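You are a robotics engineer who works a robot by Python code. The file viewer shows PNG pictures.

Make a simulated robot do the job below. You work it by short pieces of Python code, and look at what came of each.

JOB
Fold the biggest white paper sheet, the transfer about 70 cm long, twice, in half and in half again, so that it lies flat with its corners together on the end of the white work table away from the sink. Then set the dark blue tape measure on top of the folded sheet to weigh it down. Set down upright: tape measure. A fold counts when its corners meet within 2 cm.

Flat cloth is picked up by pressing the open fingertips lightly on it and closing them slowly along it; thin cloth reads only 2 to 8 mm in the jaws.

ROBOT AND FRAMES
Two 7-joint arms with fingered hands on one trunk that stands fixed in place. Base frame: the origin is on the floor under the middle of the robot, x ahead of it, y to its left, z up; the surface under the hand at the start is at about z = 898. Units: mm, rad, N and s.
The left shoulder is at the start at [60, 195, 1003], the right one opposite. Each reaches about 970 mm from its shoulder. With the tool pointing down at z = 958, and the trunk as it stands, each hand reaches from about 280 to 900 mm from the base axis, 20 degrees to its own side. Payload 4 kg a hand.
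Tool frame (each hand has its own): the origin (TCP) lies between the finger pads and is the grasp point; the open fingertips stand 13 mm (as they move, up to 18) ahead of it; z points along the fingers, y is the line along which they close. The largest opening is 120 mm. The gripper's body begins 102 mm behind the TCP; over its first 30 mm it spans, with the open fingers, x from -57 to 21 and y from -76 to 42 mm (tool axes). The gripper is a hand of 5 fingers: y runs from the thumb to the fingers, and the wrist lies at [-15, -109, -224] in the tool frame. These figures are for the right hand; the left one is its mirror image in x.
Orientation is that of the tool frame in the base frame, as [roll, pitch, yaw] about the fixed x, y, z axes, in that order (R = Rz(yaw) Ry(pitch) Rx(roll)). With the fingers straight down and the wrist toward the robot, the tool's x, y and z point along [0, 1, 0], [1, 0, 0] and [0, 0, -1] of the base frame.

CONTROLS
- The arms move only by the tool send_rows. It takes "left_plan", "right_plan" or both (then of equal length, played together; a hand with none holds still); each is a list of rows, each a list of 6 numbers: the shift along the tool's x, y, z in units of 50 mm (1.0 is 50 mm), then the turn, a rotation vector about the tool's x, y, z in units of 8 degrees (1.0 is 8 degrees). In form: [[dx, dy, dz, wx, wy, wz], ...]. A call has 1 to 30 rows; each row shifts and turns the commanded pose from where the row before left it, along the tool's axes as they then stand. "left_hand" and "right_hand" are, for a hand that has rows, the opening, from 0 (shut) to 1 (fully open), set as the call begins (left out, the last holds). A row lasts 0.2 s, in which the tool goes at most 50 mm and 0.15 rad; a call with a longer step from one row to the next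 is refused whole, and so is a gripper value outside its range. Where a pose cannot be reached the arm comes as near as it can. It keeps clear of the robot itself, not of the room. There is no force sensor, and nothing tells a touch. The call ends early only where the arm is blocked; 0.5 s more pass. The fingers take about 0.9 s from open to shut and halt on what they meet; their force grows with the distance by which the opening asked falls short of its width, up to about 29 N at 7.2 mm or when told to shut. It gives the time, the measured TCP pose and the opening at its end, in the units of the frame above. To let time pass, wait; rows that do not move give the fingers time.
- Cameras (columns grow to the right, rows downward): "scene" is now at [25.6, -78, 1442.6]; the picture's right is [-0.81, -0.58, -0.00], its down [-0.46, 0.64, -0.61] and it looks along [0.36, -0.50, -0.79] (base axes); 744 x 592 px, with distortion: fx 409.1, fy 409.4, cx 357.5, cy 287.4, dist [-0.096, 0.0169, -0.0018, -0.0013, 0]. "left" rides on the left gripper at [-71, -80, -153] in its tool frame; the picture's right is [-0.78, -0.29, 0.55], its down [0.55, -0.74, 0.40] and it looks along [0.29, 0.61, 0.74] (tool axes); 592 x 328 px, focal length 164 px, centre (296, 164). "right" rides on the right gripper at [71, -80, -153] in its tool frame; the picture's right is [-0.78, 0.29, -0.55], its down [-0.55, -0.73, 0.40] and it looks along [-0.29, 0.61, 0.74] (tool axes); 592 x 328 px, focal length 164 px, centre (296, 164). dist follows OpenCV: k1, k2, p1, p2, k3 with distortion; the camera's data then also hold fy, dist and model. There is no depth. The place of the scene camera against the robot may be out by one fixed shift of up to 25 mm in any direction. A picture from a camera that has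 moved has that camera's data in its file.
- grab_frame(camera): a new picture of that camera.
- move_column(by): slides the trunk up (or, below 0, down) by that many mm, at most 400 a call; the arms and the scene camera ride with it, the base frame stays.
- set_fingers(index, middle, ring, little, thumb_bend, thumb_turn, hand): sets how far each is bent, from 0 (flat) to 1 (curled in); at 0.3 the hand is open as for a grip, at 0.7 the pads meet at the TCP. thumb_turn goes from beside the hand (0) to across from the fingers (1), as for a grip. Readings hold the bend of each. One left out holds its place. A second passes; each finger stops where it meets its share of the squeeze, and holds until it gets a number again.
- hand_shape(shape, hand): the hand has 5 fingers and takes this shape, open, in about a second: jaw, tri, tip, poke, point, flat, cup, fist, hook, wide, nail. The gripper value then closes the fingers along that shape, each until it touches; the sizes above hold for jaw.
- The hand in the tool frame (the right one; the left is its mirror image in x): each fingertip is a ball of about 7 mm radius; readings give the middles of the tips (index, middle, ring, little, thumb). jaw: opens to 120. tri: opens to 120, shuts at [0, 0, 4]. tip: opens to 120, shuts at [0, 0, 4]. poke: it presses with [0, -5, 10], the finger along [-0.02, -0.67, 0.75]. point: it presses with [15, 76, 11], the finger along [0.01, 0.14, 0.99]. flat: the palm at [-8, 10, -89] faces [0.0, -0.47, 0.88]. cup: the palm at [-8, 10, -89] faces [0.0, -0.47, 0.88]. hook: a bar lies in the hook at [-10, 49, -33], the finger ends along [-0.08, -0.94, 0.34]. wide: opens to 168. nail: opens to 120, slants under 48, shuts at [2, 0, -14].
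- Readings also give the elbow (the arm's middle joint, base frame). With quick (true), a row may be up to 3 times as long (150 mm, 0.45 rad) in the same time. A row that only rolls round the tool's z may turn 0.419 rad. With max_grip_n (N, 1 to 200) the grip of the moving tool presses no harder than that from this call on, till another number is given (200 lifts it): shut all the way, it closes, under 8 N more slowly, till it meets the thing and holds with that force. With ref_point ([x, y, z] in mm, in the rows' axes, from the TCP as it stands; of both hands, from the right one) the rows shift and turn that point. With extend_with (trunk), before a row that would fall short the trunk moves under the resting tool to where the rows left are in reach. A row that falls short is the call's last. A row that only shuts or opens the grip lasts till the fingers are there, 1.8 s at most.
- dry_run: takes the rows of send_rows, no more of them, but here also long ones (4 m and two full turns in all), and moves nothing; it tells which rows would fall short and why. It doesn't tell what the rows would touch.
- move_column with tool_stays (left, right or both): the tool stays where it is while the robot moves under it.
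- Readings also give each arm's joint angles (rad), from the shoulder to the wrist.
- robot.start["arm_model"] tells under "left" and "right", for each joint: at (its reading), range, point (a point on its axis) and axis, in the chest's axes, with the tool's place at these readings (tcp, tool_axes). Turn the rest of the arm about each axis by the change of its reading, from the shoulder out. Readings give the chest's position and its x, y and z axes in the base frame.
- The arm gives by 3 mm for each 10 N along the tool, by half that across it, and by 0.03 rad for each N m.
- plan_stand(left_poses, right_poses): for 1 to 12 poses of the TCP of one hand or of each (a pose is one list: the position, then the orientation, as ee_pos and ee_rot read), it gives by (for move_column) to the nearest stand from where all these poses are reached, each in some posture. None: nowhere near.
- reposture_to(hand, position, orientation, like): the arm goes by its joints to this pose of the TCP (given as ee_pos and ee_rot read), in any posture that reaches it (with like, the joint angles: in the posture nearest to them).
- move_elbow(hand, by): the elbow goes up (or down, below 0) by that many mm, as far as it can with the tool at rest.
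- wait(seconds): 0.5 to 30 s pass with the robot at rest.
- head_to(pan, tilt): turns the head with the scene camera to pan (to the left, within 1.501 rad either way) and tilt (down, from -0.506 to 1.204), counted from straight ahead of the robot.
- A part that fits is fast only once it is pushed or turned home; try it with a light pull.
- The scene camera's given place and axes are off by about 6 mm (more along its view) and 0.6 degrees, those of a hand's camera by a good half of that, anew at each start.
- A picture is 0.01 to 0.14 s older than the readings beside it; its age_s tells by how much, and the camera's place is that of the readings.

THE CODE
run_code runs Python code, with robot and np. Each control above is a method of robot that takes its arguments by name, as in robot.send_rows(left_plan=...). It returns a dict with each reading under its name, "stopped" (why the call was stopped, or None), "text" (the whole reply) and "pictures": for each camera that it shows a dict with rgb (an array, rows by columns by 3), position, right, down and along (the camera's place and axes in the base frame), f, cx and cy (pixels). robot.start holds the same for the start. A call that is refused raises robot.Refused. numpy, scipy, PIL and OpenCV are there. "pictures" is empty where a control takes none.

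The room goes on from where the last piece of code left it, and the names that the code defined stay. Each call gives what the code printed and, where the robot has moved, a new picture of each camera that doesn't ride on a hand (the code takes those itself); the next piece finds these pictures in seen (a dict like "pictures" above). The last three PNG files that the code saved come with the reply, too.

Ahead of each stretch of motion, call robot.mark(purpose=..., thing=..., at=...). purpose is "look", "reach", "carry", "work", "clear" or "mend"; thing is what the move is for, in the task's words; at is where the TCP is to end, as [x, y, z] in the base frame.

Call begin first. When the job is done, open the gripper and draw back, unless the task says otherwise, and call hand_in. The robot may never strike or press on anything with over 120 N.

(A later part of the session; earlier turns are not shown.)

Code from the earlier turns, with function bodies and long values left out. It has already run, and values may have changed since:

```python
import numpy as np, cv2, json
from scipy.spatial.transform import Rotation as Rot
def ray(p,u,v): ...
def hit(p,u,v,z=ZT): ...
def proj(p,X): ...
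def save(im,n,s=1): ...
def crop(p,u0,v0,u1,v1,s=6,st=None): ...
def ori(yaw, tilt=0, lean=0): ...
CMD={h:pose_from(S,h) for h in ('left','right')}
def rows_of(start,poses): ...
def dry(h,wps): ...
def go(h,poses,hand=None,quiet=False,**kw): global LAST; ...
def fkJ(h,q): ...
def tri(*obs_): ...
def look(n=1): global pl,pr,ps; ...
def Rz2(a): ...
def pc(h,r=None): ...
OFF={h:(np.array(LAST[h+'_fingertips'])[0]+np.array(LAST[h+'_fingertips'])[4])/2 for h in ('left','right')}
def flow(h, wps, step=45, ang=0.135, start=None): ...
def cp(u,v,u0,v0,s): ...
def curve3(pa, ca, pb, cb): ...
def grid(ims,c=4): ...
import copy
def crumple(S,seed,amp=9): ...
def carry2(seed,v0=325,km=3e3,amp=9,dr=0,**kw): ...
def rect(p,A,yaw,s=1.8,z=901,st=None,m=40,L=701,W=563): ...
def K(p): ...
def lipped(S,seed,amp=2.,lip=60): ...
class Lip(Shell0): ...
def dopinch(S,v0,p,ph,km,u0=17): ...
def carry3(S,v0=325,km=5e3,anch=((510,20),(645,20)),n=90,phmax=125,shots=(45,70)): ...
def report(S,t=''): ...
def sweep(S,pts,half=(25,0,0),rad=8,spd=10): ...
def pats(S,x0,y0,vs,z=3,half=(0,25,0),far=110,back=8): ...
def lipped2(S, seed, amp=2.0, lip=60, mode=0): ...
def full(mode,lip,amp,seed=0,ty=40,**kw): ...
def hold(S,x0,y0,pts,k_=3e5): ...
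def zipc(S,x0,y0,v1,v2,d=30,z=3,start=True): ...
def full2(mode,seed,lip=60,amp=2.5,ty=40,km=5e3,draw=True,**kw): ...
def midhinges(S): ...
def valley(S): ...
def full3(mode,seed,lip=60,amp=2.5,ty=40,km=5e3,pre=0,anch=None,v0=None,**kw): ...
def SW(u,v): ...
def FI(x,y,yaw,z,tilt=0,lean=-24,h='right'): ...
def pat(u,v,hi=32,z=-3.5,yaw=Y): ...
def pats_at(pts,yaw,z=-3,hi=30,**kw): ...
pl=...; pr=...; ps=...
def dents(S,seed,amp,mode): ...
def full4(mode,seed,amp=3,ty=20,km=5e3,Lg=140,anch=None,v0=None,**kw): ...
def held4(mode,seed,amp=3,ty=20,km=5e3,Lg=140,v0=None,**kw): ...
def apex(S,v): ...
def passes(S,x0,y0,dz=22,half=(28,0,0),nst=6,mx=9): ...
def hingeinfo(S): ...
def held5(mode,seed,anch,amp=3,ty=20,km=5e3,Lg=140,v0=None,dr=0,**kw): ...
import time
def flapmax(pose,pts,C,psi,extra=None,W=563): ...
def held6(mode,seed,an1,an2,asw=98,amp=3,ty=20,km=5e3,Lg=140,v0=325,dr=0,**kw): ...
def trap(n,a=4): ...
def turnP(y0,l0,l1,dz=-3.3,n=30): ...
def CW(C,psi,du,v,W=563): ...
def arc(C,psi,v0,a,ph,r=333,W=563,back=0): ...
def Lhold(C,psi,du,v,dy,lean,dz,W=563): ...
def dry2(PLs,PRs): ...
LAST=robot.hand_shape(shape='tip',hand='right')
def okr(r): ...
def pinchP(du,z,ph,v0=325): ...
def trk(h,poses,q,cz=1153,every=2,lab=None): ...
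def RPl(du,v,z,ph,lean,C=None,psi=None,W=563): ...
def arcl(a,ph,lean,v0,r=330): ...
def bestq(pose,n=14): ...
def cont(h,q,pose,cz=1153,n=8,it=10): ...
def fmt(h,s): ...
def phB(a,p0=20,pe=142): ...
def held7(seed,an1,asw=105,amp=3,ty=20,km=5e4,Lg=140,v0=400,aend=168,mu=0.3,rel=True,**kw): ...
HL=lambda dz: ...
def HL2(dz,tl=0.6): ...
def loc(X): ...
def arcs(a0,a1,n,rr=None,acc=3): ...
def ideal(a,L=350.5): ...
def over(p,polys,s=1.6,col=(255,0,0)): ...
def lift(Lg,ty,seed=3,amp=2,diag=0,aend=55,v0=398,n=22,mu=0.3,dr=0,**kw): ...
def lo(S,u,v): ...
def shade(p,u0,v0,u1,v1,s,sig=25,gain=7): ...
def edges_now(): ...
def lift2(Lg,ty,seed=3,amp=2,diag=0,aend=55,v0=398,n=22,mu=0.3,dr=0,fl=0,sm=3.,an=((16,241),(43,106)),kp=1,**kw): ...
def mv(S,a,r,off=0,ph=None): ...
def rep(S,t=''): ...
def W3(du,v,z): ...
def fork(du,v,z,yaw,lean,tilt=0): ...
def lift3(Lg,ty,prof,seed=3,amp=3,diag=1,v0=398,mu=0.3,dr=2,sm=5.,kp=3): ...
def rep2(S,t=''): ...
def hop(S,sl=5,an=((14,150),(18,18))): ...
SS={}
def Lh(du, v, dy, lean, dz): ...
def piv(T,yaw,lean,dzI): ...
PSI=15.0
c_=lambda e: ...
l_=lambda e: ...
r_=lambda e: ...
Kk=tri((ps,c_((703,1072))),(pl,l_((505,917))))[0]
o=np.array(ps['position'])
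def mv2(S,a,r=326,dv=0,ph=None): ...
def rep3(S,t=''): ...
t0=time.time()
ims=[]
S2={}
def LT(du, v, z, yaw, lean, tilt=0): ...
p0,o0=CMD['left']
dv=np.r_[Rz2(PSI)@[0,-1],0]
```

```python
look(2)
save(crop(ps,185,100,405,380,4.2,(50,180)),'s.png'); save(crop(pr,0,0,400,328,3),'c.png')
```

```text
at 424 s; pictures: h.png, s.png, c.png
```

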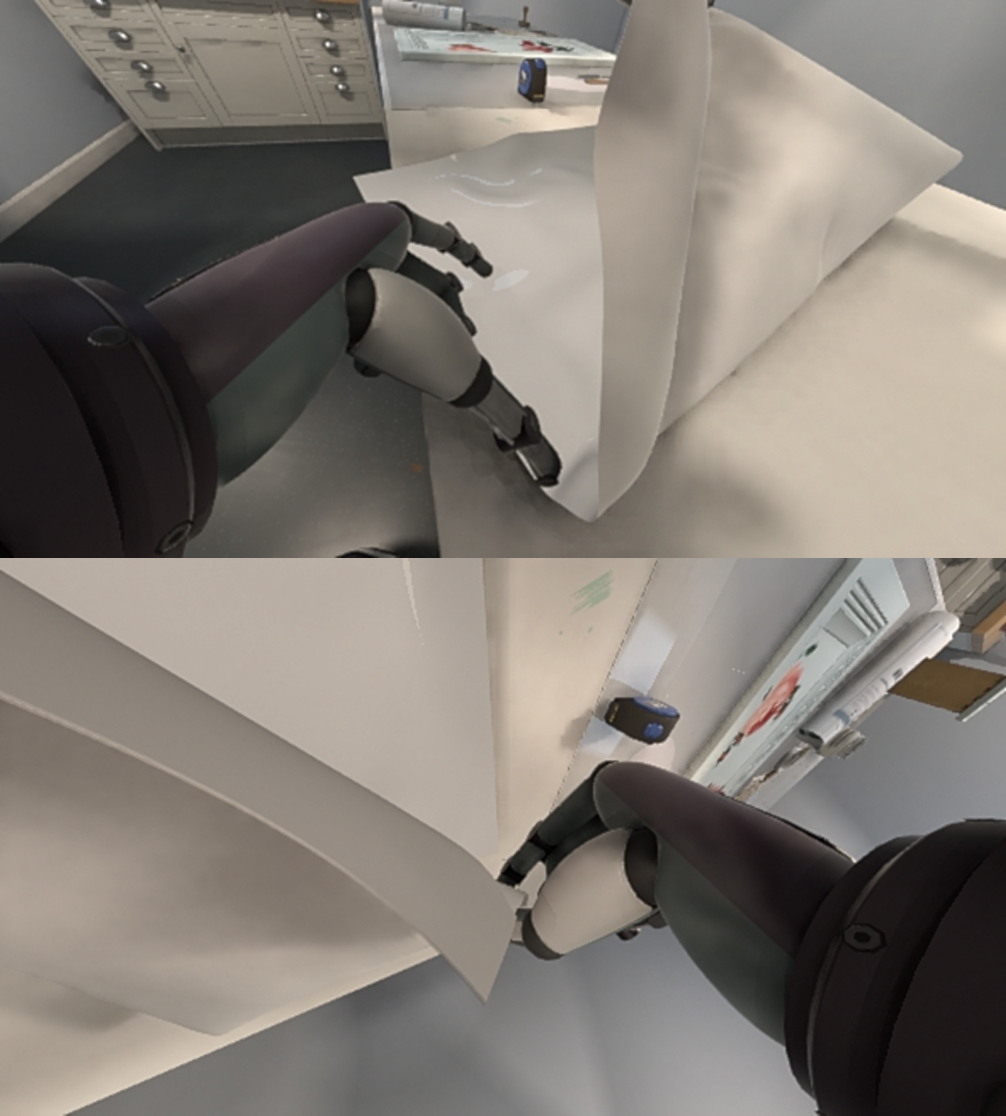

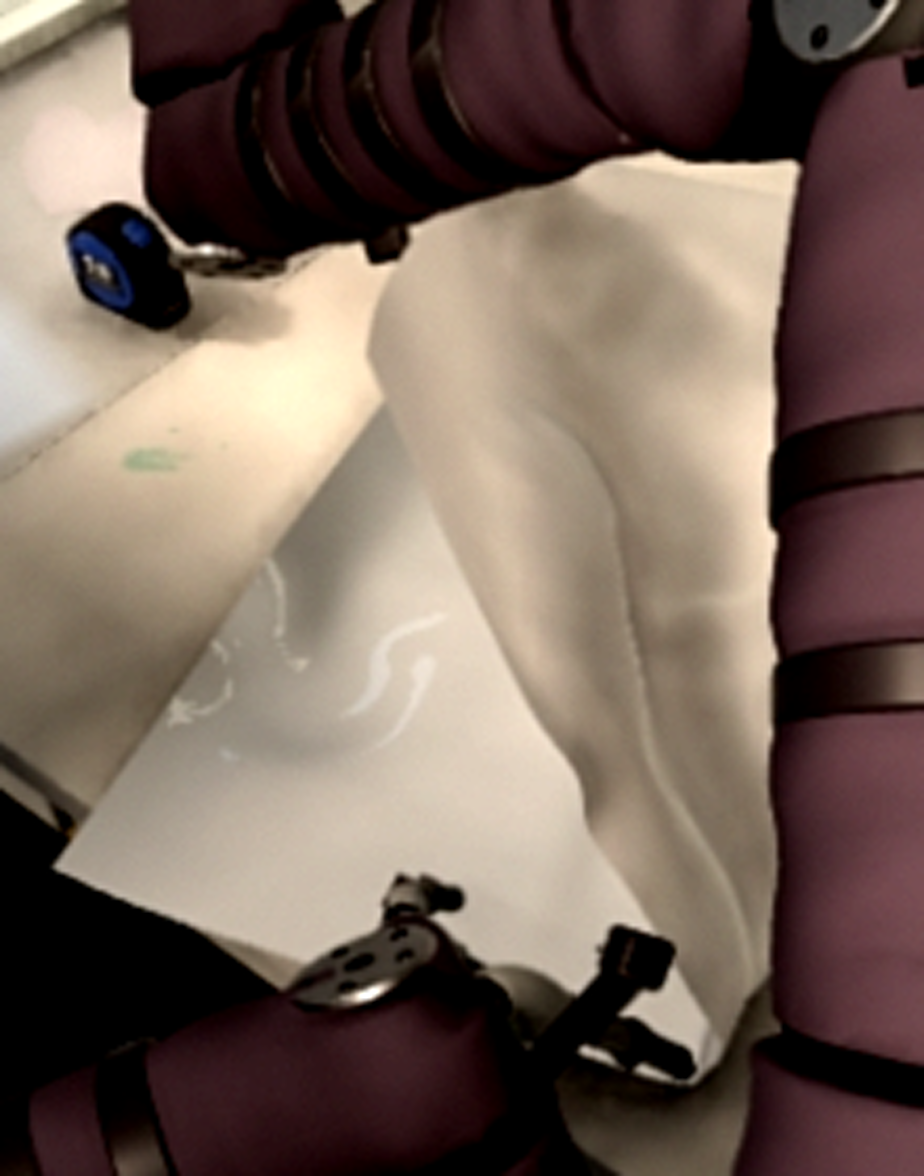

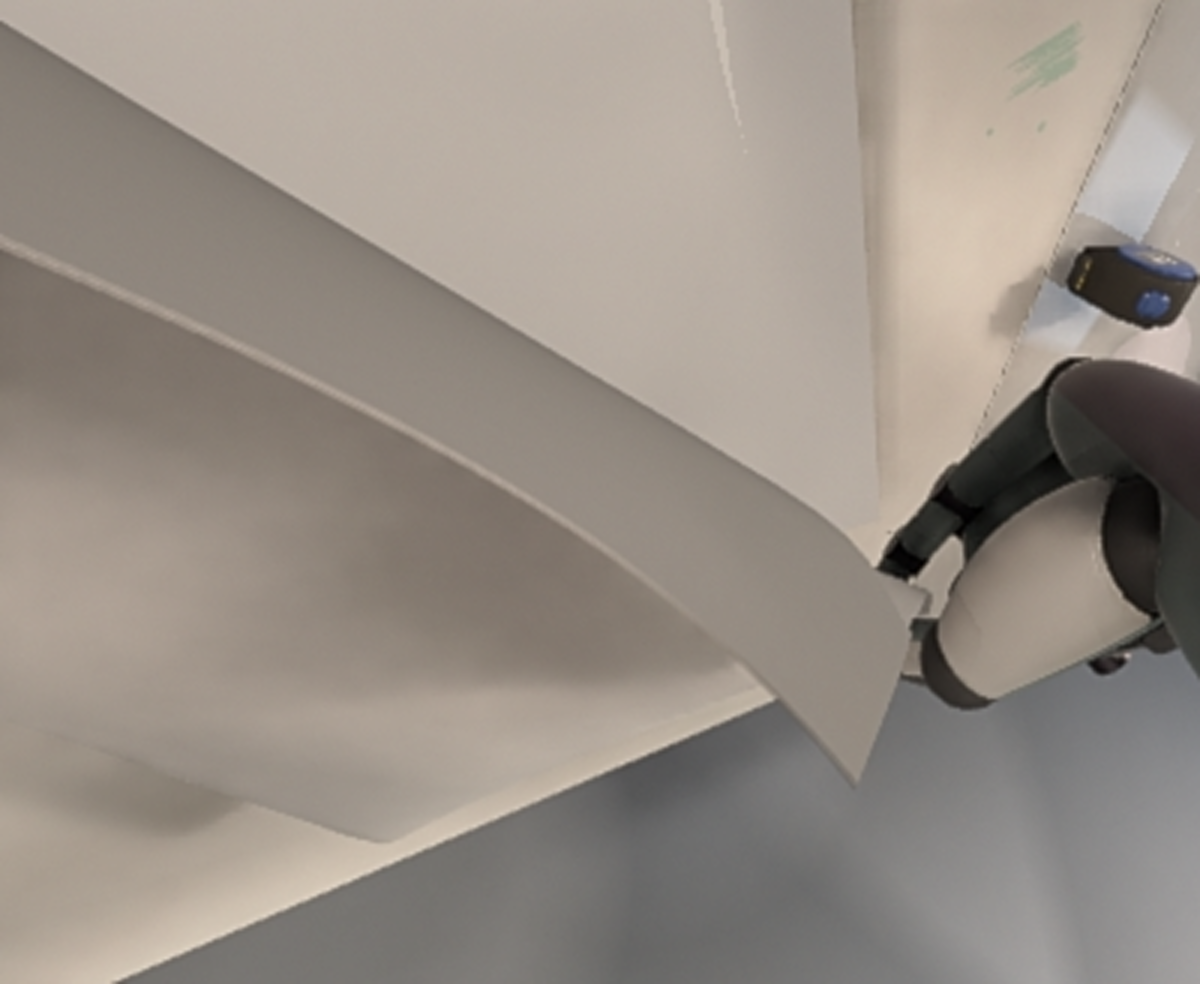

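```python
tB=tri((ps,c_((54,868))),(pl,(355/1.7,176.5/1.7))); print('B',loc(tB[0]).round(1),tB[1])
E=curve3(ps,[c_(e) for e in [(270,560),(320,485),(380,405)]],pr,[r_(e) for e in [(845,-200),(852,0),(865,260),(878,522)]]); print(np.c_[[loc(e) for e in E],E[:,3]].round(1))
E=curve3(pl,[np.array(e)/1.7 for e in [(440,156),(480,145),(515,134),(560,130),(595,126)]],ps,[c_(e) for e in [(54,868),(170,700),(270,560),(320,485),(380,405),(450,320)]]); print(np.c_[[loc(e) for e in E],E[:,3]].round(1))
for z in (905,915,925): print(z,[loc(hit(pr,*r_(e),z=z)).round().tolist() for e in [(852,0),(865,260),(873,420),(878,522)]])
for ph,ln_ in ((122,38),(122,45),(126,30)):
    Pf=RPl(321,399,10,ph,ln_); W=[arcl(160,136,50,399,326),arcl(170,128,(ln_+50)/2,399,325),Pf]; r=robot.dry_run(right_plan=rows_of(CMD['right'],W)); s=cont('right',LAST['right_joint angles'],Pf)
    print(ph,ln_,r['text'],fmt('right',s),loc(s[2][3]).round(),loc(s[2][5]).round())
```

```text
B [351.1   4.    9.1] [[0.0, 0.0], [0.0, -0.0]]
[[370.7 238.6 -11.5   0.1]
 [361.3 286.6   7.2   0.1]
 [364.2 364.5   3.6   0.2]]
[[350.2 102.1  14.8   0.2]
 [347.3 155.6  20.8   0.1]
 [343.4 205.7  28.8   0.3]
 [352.9 295.1  19.5   0.1]
 [355.8 374.7  14.8   0. ]]
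905 [[362.0, 253.0, 6.0], [363.0, 351.0, 6.0], [364.0, 464.0, 6.0], [365.0, 586.0, 6.0]]
915 [[357.0, 252.0, 16.0], [358.0, 346.0, 16.0], [359.0, 454.0, 16.0], [360.0, 570.0, 16.0]]
925 [[352.0, 251.0, 26.0], [353.0, 341.0, 26.0], [354.0, 444.0, 26.0], [354.0, 555.0, 26.0]]
122 38 every row is in reach
right fingertips at the last pose, as now bent (base frame): [[634.0, -654.0, 904.0], [649.0, -608.0, 964.0], [659.0, -614.0, 978.0], [667.0, -619.0, 990.0], [624.0, -657.0, 912.0]] e0 m1.15 [ 0.9  0.9  0.6  1.4 -1.6  0.8 -0.2][ 269. -459. 1261.][ 605. -527. 1126.] [ 23. 117. 362.] [331. 269. 227.]
122 45 every row is in reach
right fingertips at the last pose, as now bent (base frame): [[634.0, -654.0, 904.0], [644.0, -602.0, 959.0], [654.0, -605.0, 974.0], [662.0, -609.0, 987.0], [624.0, -657.0, 912.0]] e0 m1.05 [ 0.9  0.9  0.6  1.5 -1.8  0.8 -0. ][ 261. -462. 1268.][ 591. -508. 1111.] [ 15. 118. 369.] [322. 247. 212.]
126 30 every row is in reach
right fingertips at the last pose, as now bent (base frame): [[634.0, -654.0, 903.0], [658.0, -616.0, 966.0], [668.0, -623.0, 978.0], [677.0, -630.0, 989.0], [624.0, -657.0, 913.0]] e0 m1.01 [ 0.8  1.   0.6  1.1 -1.4  1.  -0.4][ 296. -446. 1234.][ 636. -547. 1138.] [ 52. 111. 335.] [355. 297. 239.]
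at 427 s; pictures: scene
```

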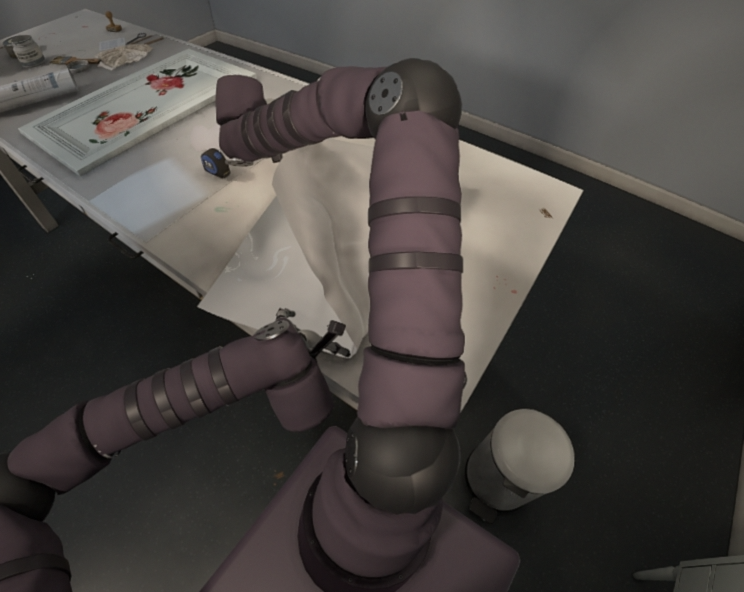

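```python
P=flow('right',[RPl(303,400,125,135,51),RPl(320,401,80,129,46),RPl(327,401,38,123,42)],step=24,ang=0.07)
r=dry('right',P)
if okr(r):
    robot.mark(purpose='work',thing='white paper sheet',at=[float(v) for v in P[-1][0]])
    go('right',P); look(3); print(loc(pc('right')).round(1))
    save(crop(pr,60,0,460,328,3),'c.png')
```

```text
every row is in reach
right fingertips at the last pose, as now bent (base frame): [[641.0, -655.0, 931.0], [654.0, -605.0, 989.0], [663.0, -609.0, 1003.0], [672.0, -614.0, 1015.0], [630.0, -658.0, 940.0]]
right t 430.3 pos [636.8, -650.9, 935.9] cmd [ 638.2 -650.   938.9] rot err [ 0.34  0.15 -0.42] w 0.0 stopped None
  bend [0.7, 1.0, 1.0, 1.0, 0.7, 1.0] q [0.855, 0.864, 0.602, 1.4, -1.648, 0.84, -0.192] elbow [264.9, -454.9, 1274.7] chest z 1150.6
  tips [[(639.5), (-654.4), (929.5)], [(653.1), (-603.7), (986.7)], [(663.1), (-608.9), (1001.3)], [(670.4), (-612.3), (1013.3)], [(630.4), (-657.9), (938.9)]]
[325.6 402.1  35.2]
at 431 s; pictures: scene, h.png, c.png
```

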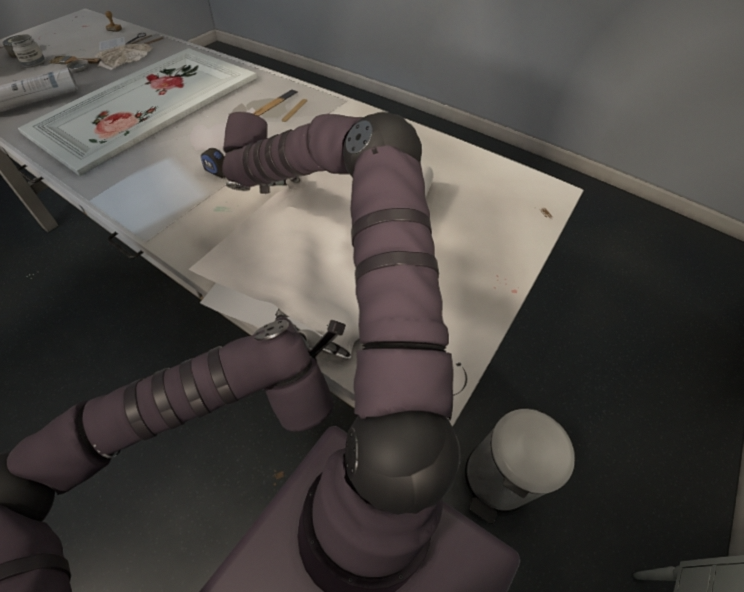

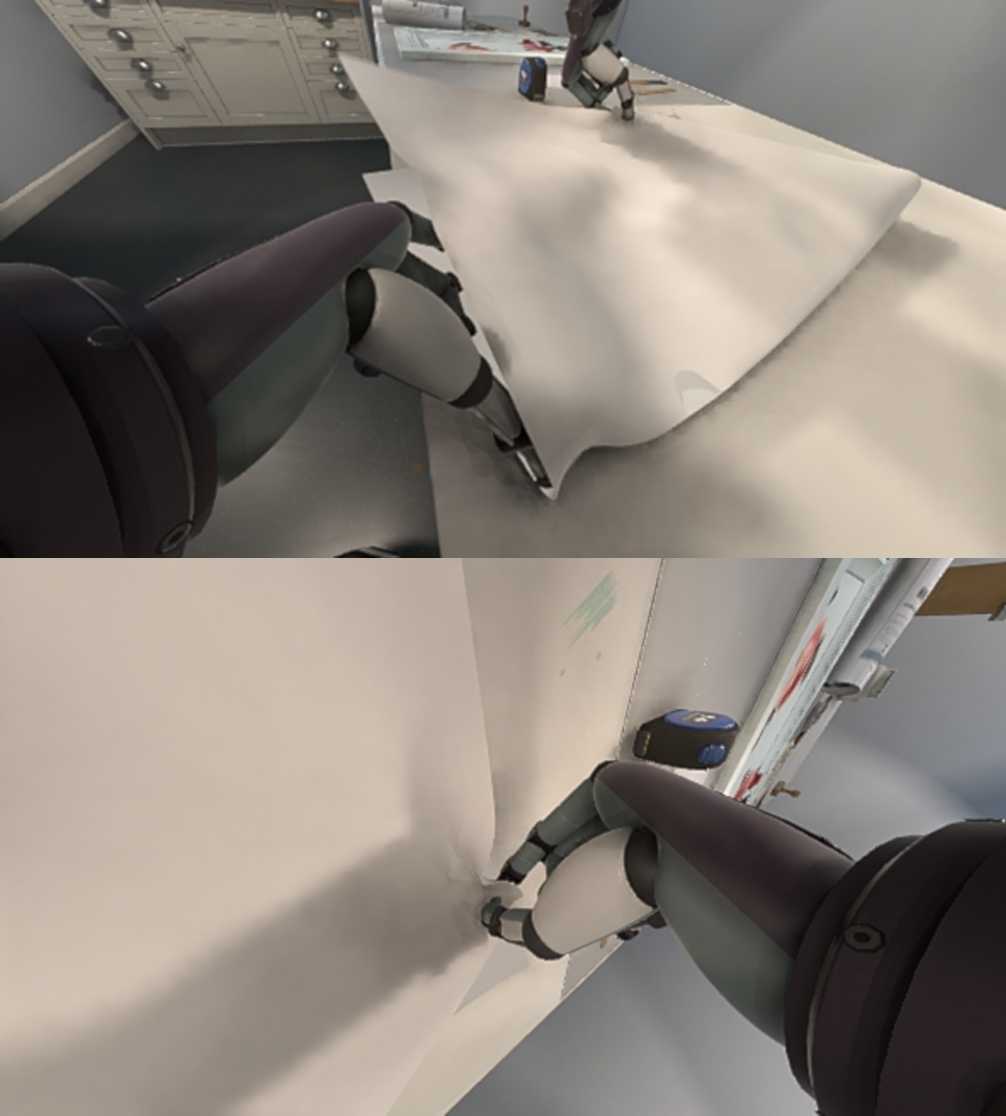

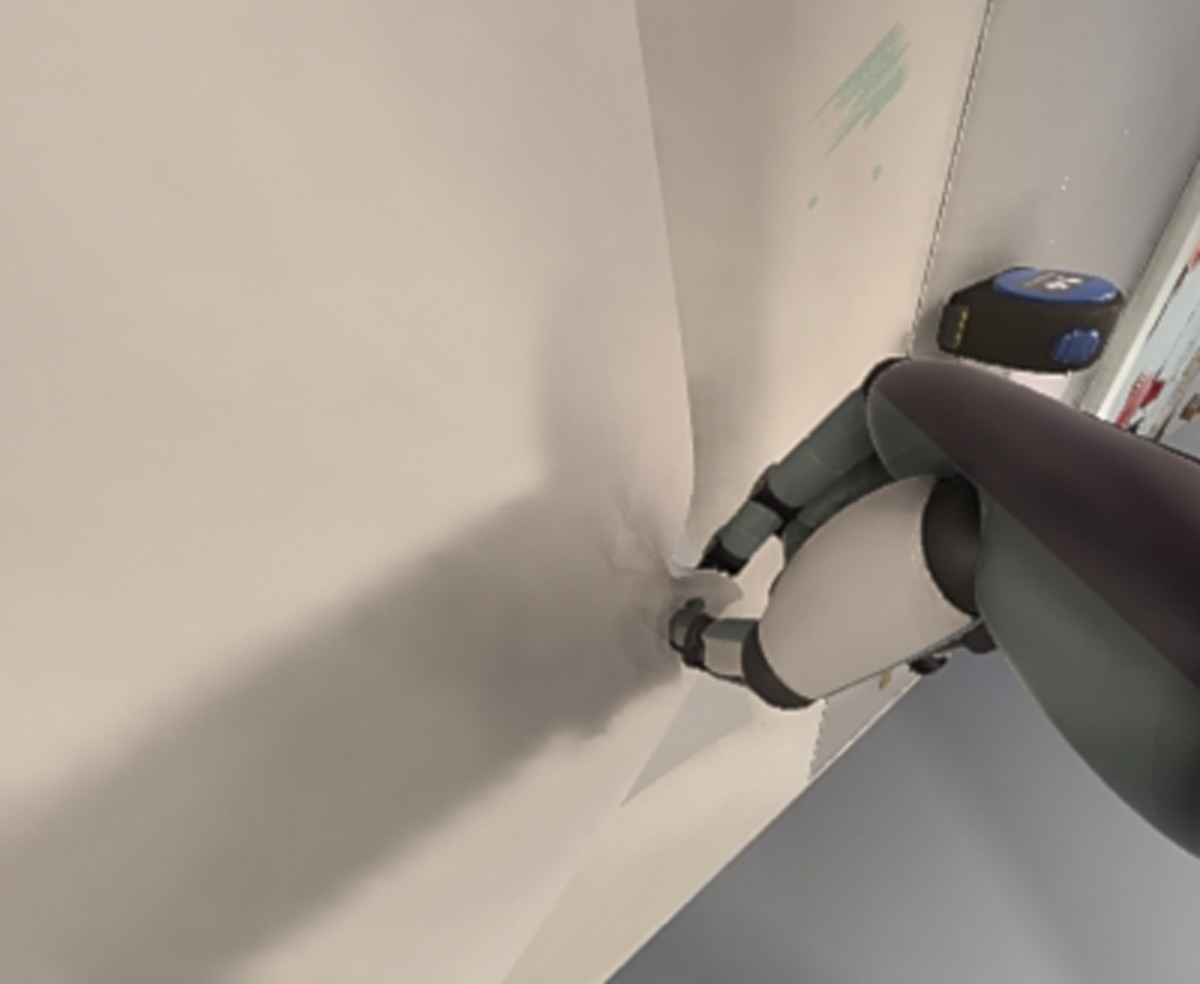

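```python
save(crop(ps,170,120,480,380,4,(50,180)),'s.png'); save(crop(pl,180,0,592,328,3,(80,240)),'l.png'); save(crop(pr,180,120,380,328,5,(110,220)),'c.png')
```

```text
at 431 s; pictures: s.png, l.png, c.png
```

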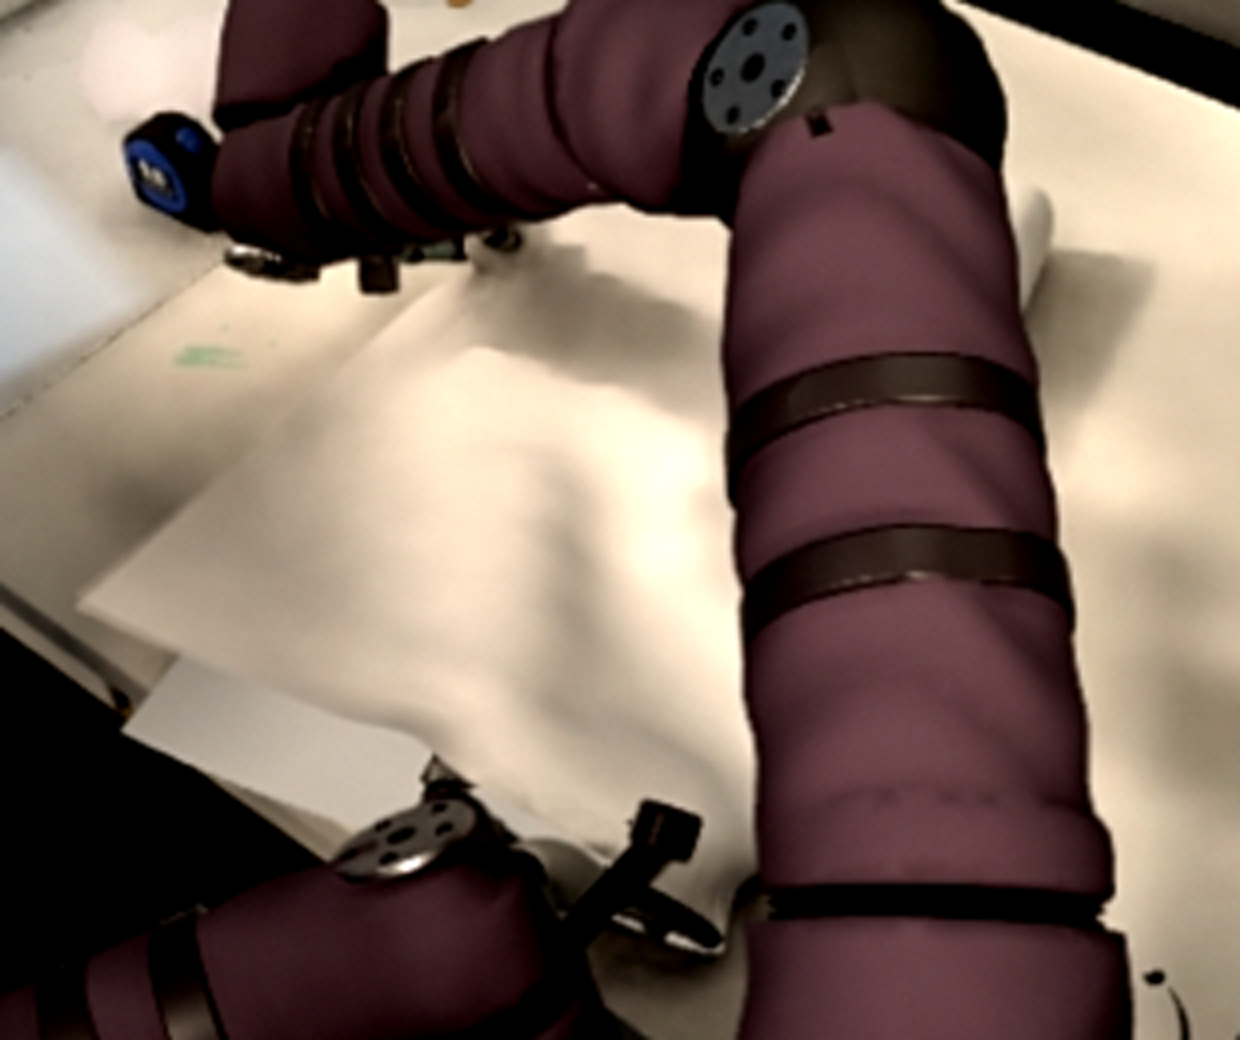

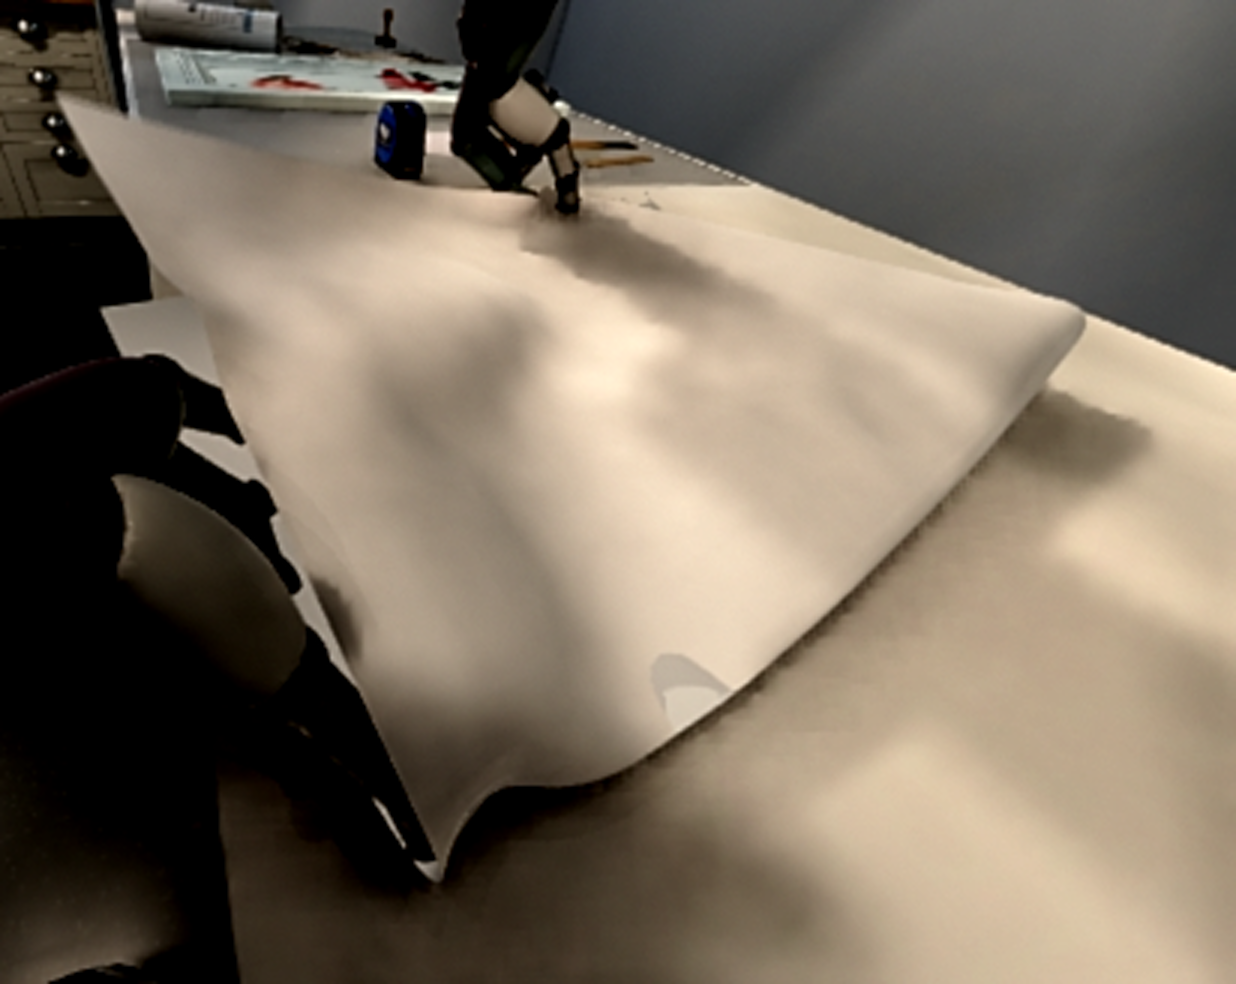

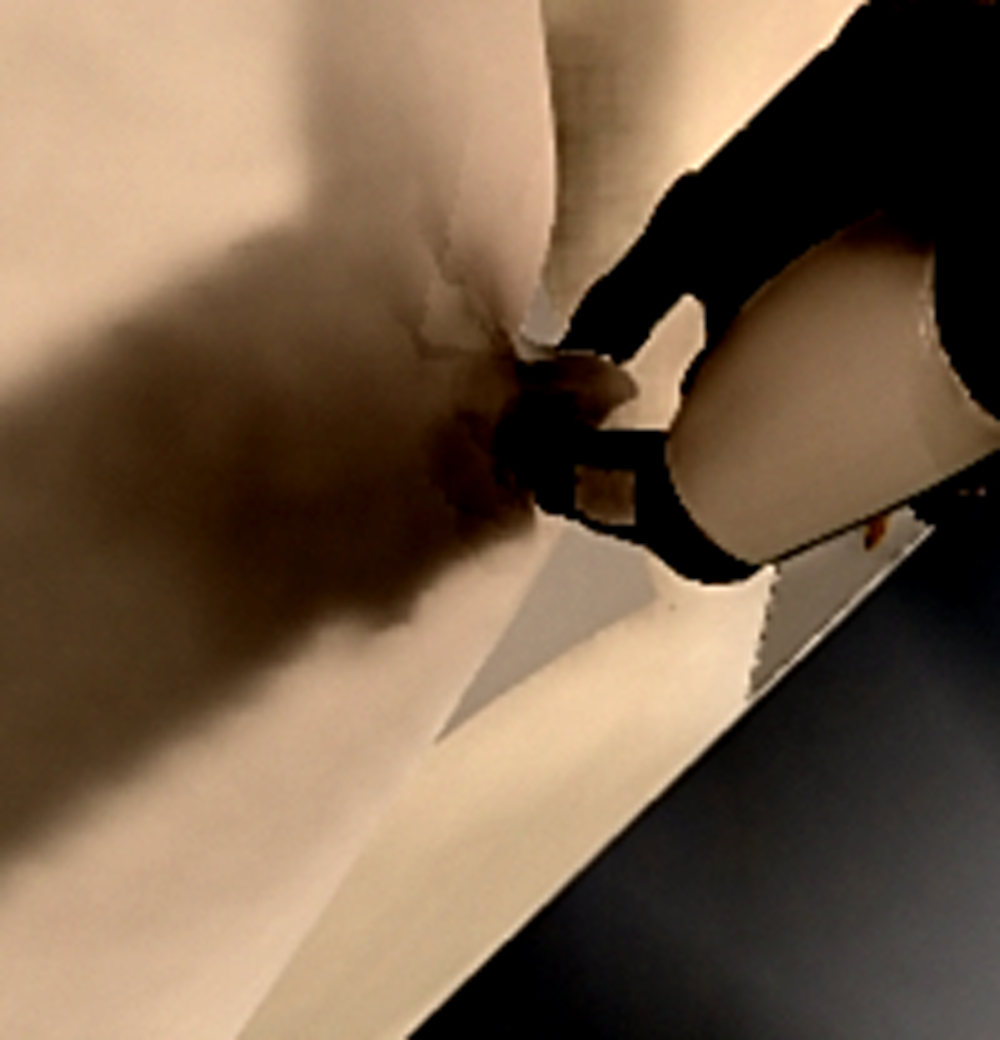

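```python
c_=lambda e: cp(*e,170,120,4); l_=lambda e: cp(*e,180,0,3); r_=lambda e: cp(*e,180,120,5)
for nm,ob in (('A',((ps,c_((78,607))),(pl,l_((57,95))))),('B',((ps,c_((122,735))),(pl,l_((102,308))))),('far loop',((ps,c_((1040,190))),(pl,l_((1078,308))))),('C',((pr,r_((658,595))),(pl,l_((660,204))))),('kink',((ps,c_((720,948))),(pl,l_((437,880)))))):
    t=tri(*ob); print(nm,loc(t[0]).round(),t[1])
for z in (905,920,935): print(z,'C',loc(hit(pr,*r_((658,595)),z=z)).round(),'base edge',[loc(hit(pr,*r_(e),z=z)).round().tolist() for e in [(545,290),(560,335),(648,560)]],'base far edge',loc(hit(pr,*r_((440,740)),z=z)).round())
E=curve3(pr,[r_(e) for e in [(558,535),(500,630),(440,735),(330,890),(240,1035)]],pl,[l_(e) for e in [(560,195),(600,203),(680,220),(800,248),(920,275),(1060,300)]]); print(np.c_[[loc(e) for e in E],E[:,3]].round(1))
print('hinge outer',[loc(hit(pl,*l_(e),z=910)).round().tolist() for e in [(500,790),(620,770),(735,690),(830,605),(950,485),(1040,385)]])
```

```text
A [339.  17. 113.] [[0.6, -1.4], [-1.6, 1.2]]
B [349.  12.  10.] [[0.0, -0.3], [-0.2, 0.2]]
far loop [ 24. 564.  48.] [[-0.9, -0.6], [1.2, 0.9]]
C [339. 586.  14.] [[-0.0, -0.1], [0.0, -0.0]]
kink [25. 10.  9.] [[0.0, -0.0], [-0.1, -0.0]]
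905 C [342. 610.   6.] base edge [[346.0, 400.0, 6.0], [345.0, 419.0, 6.0], [343.0, 574.0, 6.0]] base far edge [245. 562.   6.]
920 C [336. 568.  21.] base edge [[340.0, 382.0, 21.0], [340.0, 399.0, 21.0], [338.0, 536.0, 21.0]] base far edge [251. 526.  21.]
935 C [331. 526.  36.] base edge [[335.0, 365.0, 36.0], [334.0, 379.0, 36.0], [333.0, 499.0, 36.0]] base far edge [257. 489.  36.]
[[313.1 448.   34.9   0.1]
 [287.2 466.6  34.8   0.1]
 [257.2 493.1  33.4   0.1]
 [208.3 518.2  33.8   0. ]
 [158.9 555.6  32.    0. ]]
hinge outer [[31.0, 38.0, 11.0], [15.0, 73.0, 11.0], [9.0, 128.0, 11.0], [6.0, 197.0, 11.0], [5.0, 336.0, 11.0], [7.0, 526.0, 11.0]]
at 431 s; pictures: none, as the robot has not moved
```

```python
look(6)
save(crop(pl,330,35,560,140,5.2,(140,235)),'l.png'); save(crop(pr,150,150,350,328,6,(140,205)),'c.png'); save(crop(ps,260,140,380,215,10,(70,185)),'s.png')
print(loc(np.array(pr['position'])).round())
```

```text
[297. 243. 138.]
at 433 s; pictures: l.png, c.png, s.png
```

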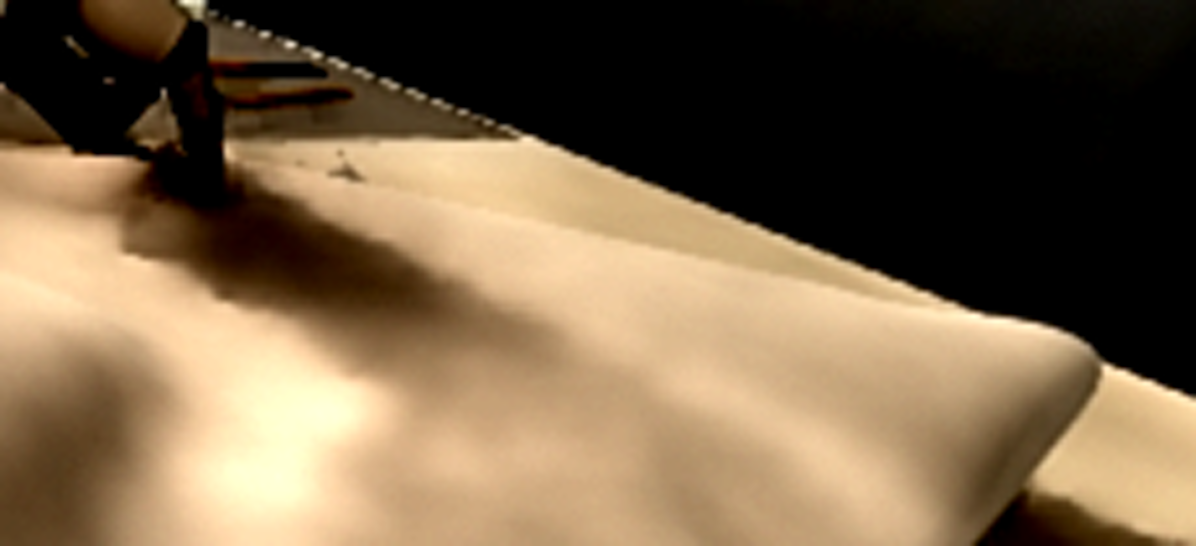

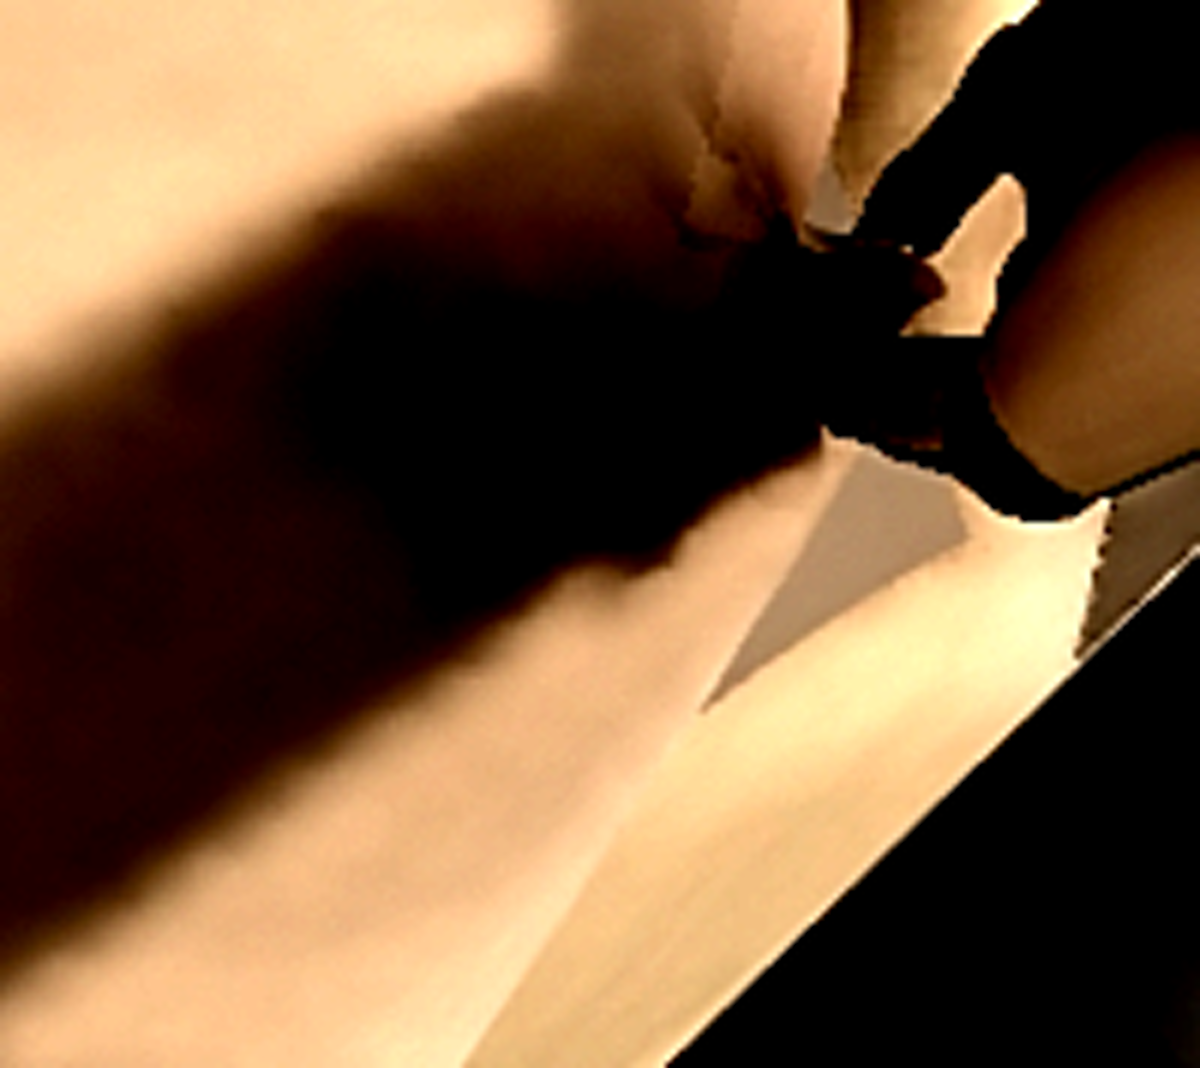

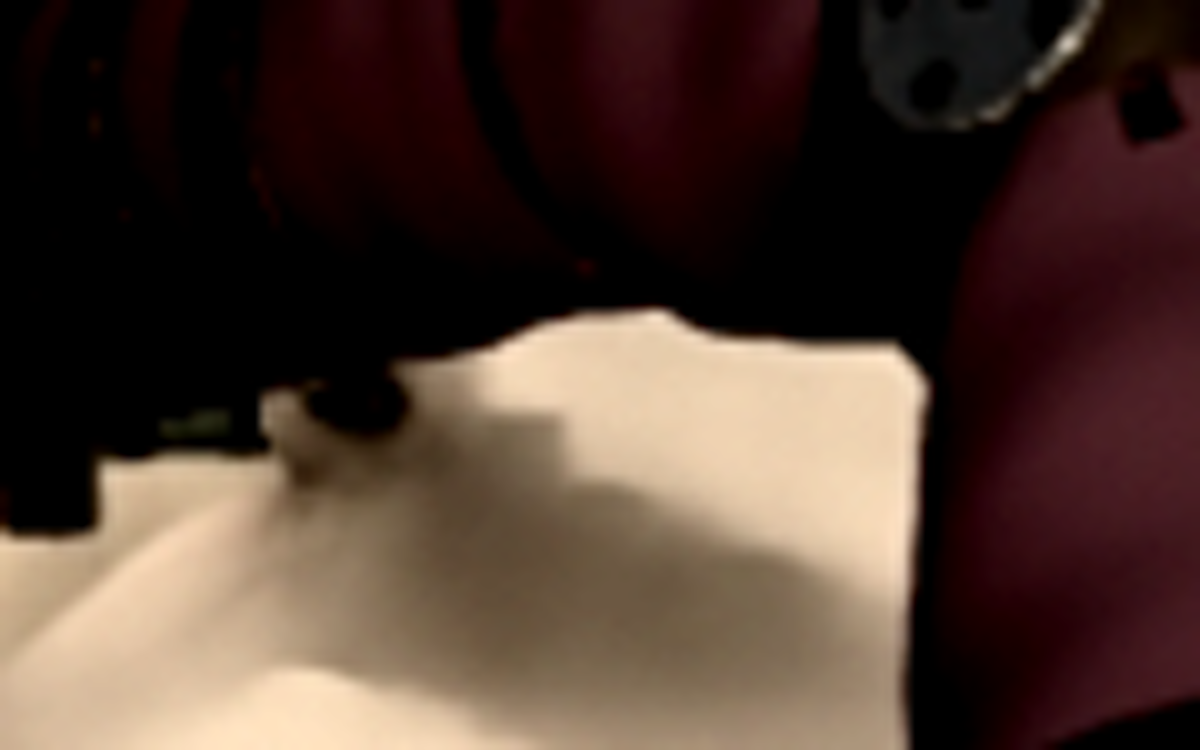

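```python
def col(p,u,v,r=2): c=p['rgb'][v-r:v+r+1,u-r:u+r+1].reshape(-1,3).mean(0); return (c.round().tolist(),round(c[0]/c[2],3))
print('patch',col(pr,295,236),col(pr,283,250,1),'base by index',col(pr,288,184,1))
print('flap',[col(pr,*e) for e in [(265,250),(230,300),(200,100),(100,100),(270,60),(50,200),(283,150)]])
print('table',col(pr,290,275),col(pr,340,90))
print('left cam: base',col(pl,232,110),'flap',[col(pl,*e) for e in [(230,60),(330,120),(400,180),(520,125),(480,110)]])
```

```text
patch ([187.0, 176.0, 166.0], np.float64(1.126)) ([187.0, 176.0, 166.0], np.float64(1.124)) base by index ([175.0, 165.0, 155.0], np.float64(1.127))
flap [([203.0, 188.0, 173.0], np.float64(1.171)), ([205.0, 191.0, 177.0], np.float64(1.159)), ([211.0, 196.0, 181.0], np.float64(1.168)), ([206.0, 191.0, 177.0], np.float64(1.165)), ([192.0, 177.0, 164.0], np.float64(1.169)), ([206.0, 191.0, 176.0], np.float64(1.167)), ([206.0, 188.0, 174.0], np.float64(1.184))]
table ([210.0, 196.0, 179.0], np.float64(1.173)) ([209.0, 192.0, 175.0], np.float64(1.199))
left cam: base ([173.0, 167.0, 159.0], np.float64(1.092)) flap [([185.0, 176.0, 166.0], np.float64(1.113)), ([185.0, 174.0, 161.0], np.float64(1.147)), ([238.0, 224.0, 207.0], np.float64(1.15)), ([172.0, 164.0, 152.0], np.float64(1.129)), ([220.0, 207.0, 191.0], np.float64(1.152))]
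at 433 s; pictures: none, as the robot has not moved
```

```python
def RT(du,v,z,ph,lean,tw):
    p,o=RPl(du,v,z,ph,lean); c=W3(du,v,z); ax=np.r_[Rz2(PSI)@[du,0],z]; ax/=np.linalg.norm(ax)
    o2=Rot.from_rotvec(-ax*np.radians(tw)).as_matrix()@o; return (c-o2@OFF['right'],o2)
def lowest(P): 
    p,o=P; return min((p+o@np.array(a))[2]-r-899 for a,r in (([0,5,5],7),([4,28,-18],9),([8,47,-45],10),([10,60,-95],15),([-15,35,-27],9),([-48,35,-40],9),([-45,55,-100],14),([-15,-109,-224],55)))
p,o=RT(281,405,163,136,52,30); print('far dir z-check',(o@[0,0,1]).round(2),loc(p+o@np.array([-15,-109,-224])).round(),loc(RPl(281,405,163,136,52)[0]+RPl(281,405,163,136,52)[1]@np.array([-15,-109,-224])).round())
W=[RT(316,405,75,125,44,8),RT(300,407,120,130,48,20),RT(279,408,163,134,52,30)]
print([round(lowest(w)) for w in W]); P=flow('right',W,step=24,ang=0.09); r=dry('right',P); print(len(P))
```

```text
far dir z-check [-0.43 -0.9  -0.07] [369. 186. 255.] [316. 233. 346.]
[56, 86, 112]
every row is in reach
right fingertips at the last pose, as now bent (base frame): [[596.0, -678.0, 1057.0], [624.0, -609.0, 1075.0], [635.0, -606.0, 1089.0], [644.0, -605.0, 1102.0], [587.0, -673.0, 1066.0]]
8
at 435 s; pictures: scene
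```

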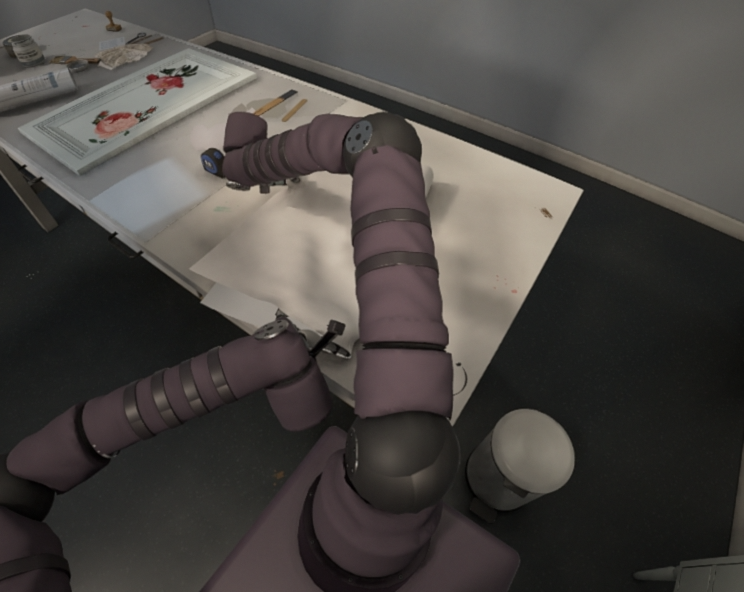

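```python
W=[RT(313,405,75,125,44,8),RT(297,407,120,130,48,20),RT(275,408,163,134,52,30)]
P=flow('right',W,step=22,ang=0.08)
robot.mark(purpose='mend',thing='white paper sheet',at=[float(v) for v in P[-1][0]])
go('right',P); look(3); print(loc(pc('right')).round(1))
save(crop(ps,170,60,480,380,3.6,(50,180)),'s.png')
```

```text
right t 437.6 pos [589.9, -671.9, 1059.1] cmd [ 590.8 -670.6 1060.9] rot err [-0.24  0.17 -0.27] w 0.0 stopped None
  bend [0.7, 1.0, 1.0, 1.0, 0.7, 1.0] q [0.693, 0.759, 0.384, 1.548, -2.035, 1.267, 0.157] elbow [277.9, -425.2, 1314.1] chest z 1150.7
  tips [[(591.2), (-678.8), (1055.7)], [(619.8), (-609.1), (1074.4)], [(630.6), (-607.3), (1089.3)], [(638.7), (-605.1), (1101.1)], [(582.9), (-674.6), (1065.6)]]
[274.  409.6 161.6]
at 438 s; pictures: scene, h.png, s.png
```

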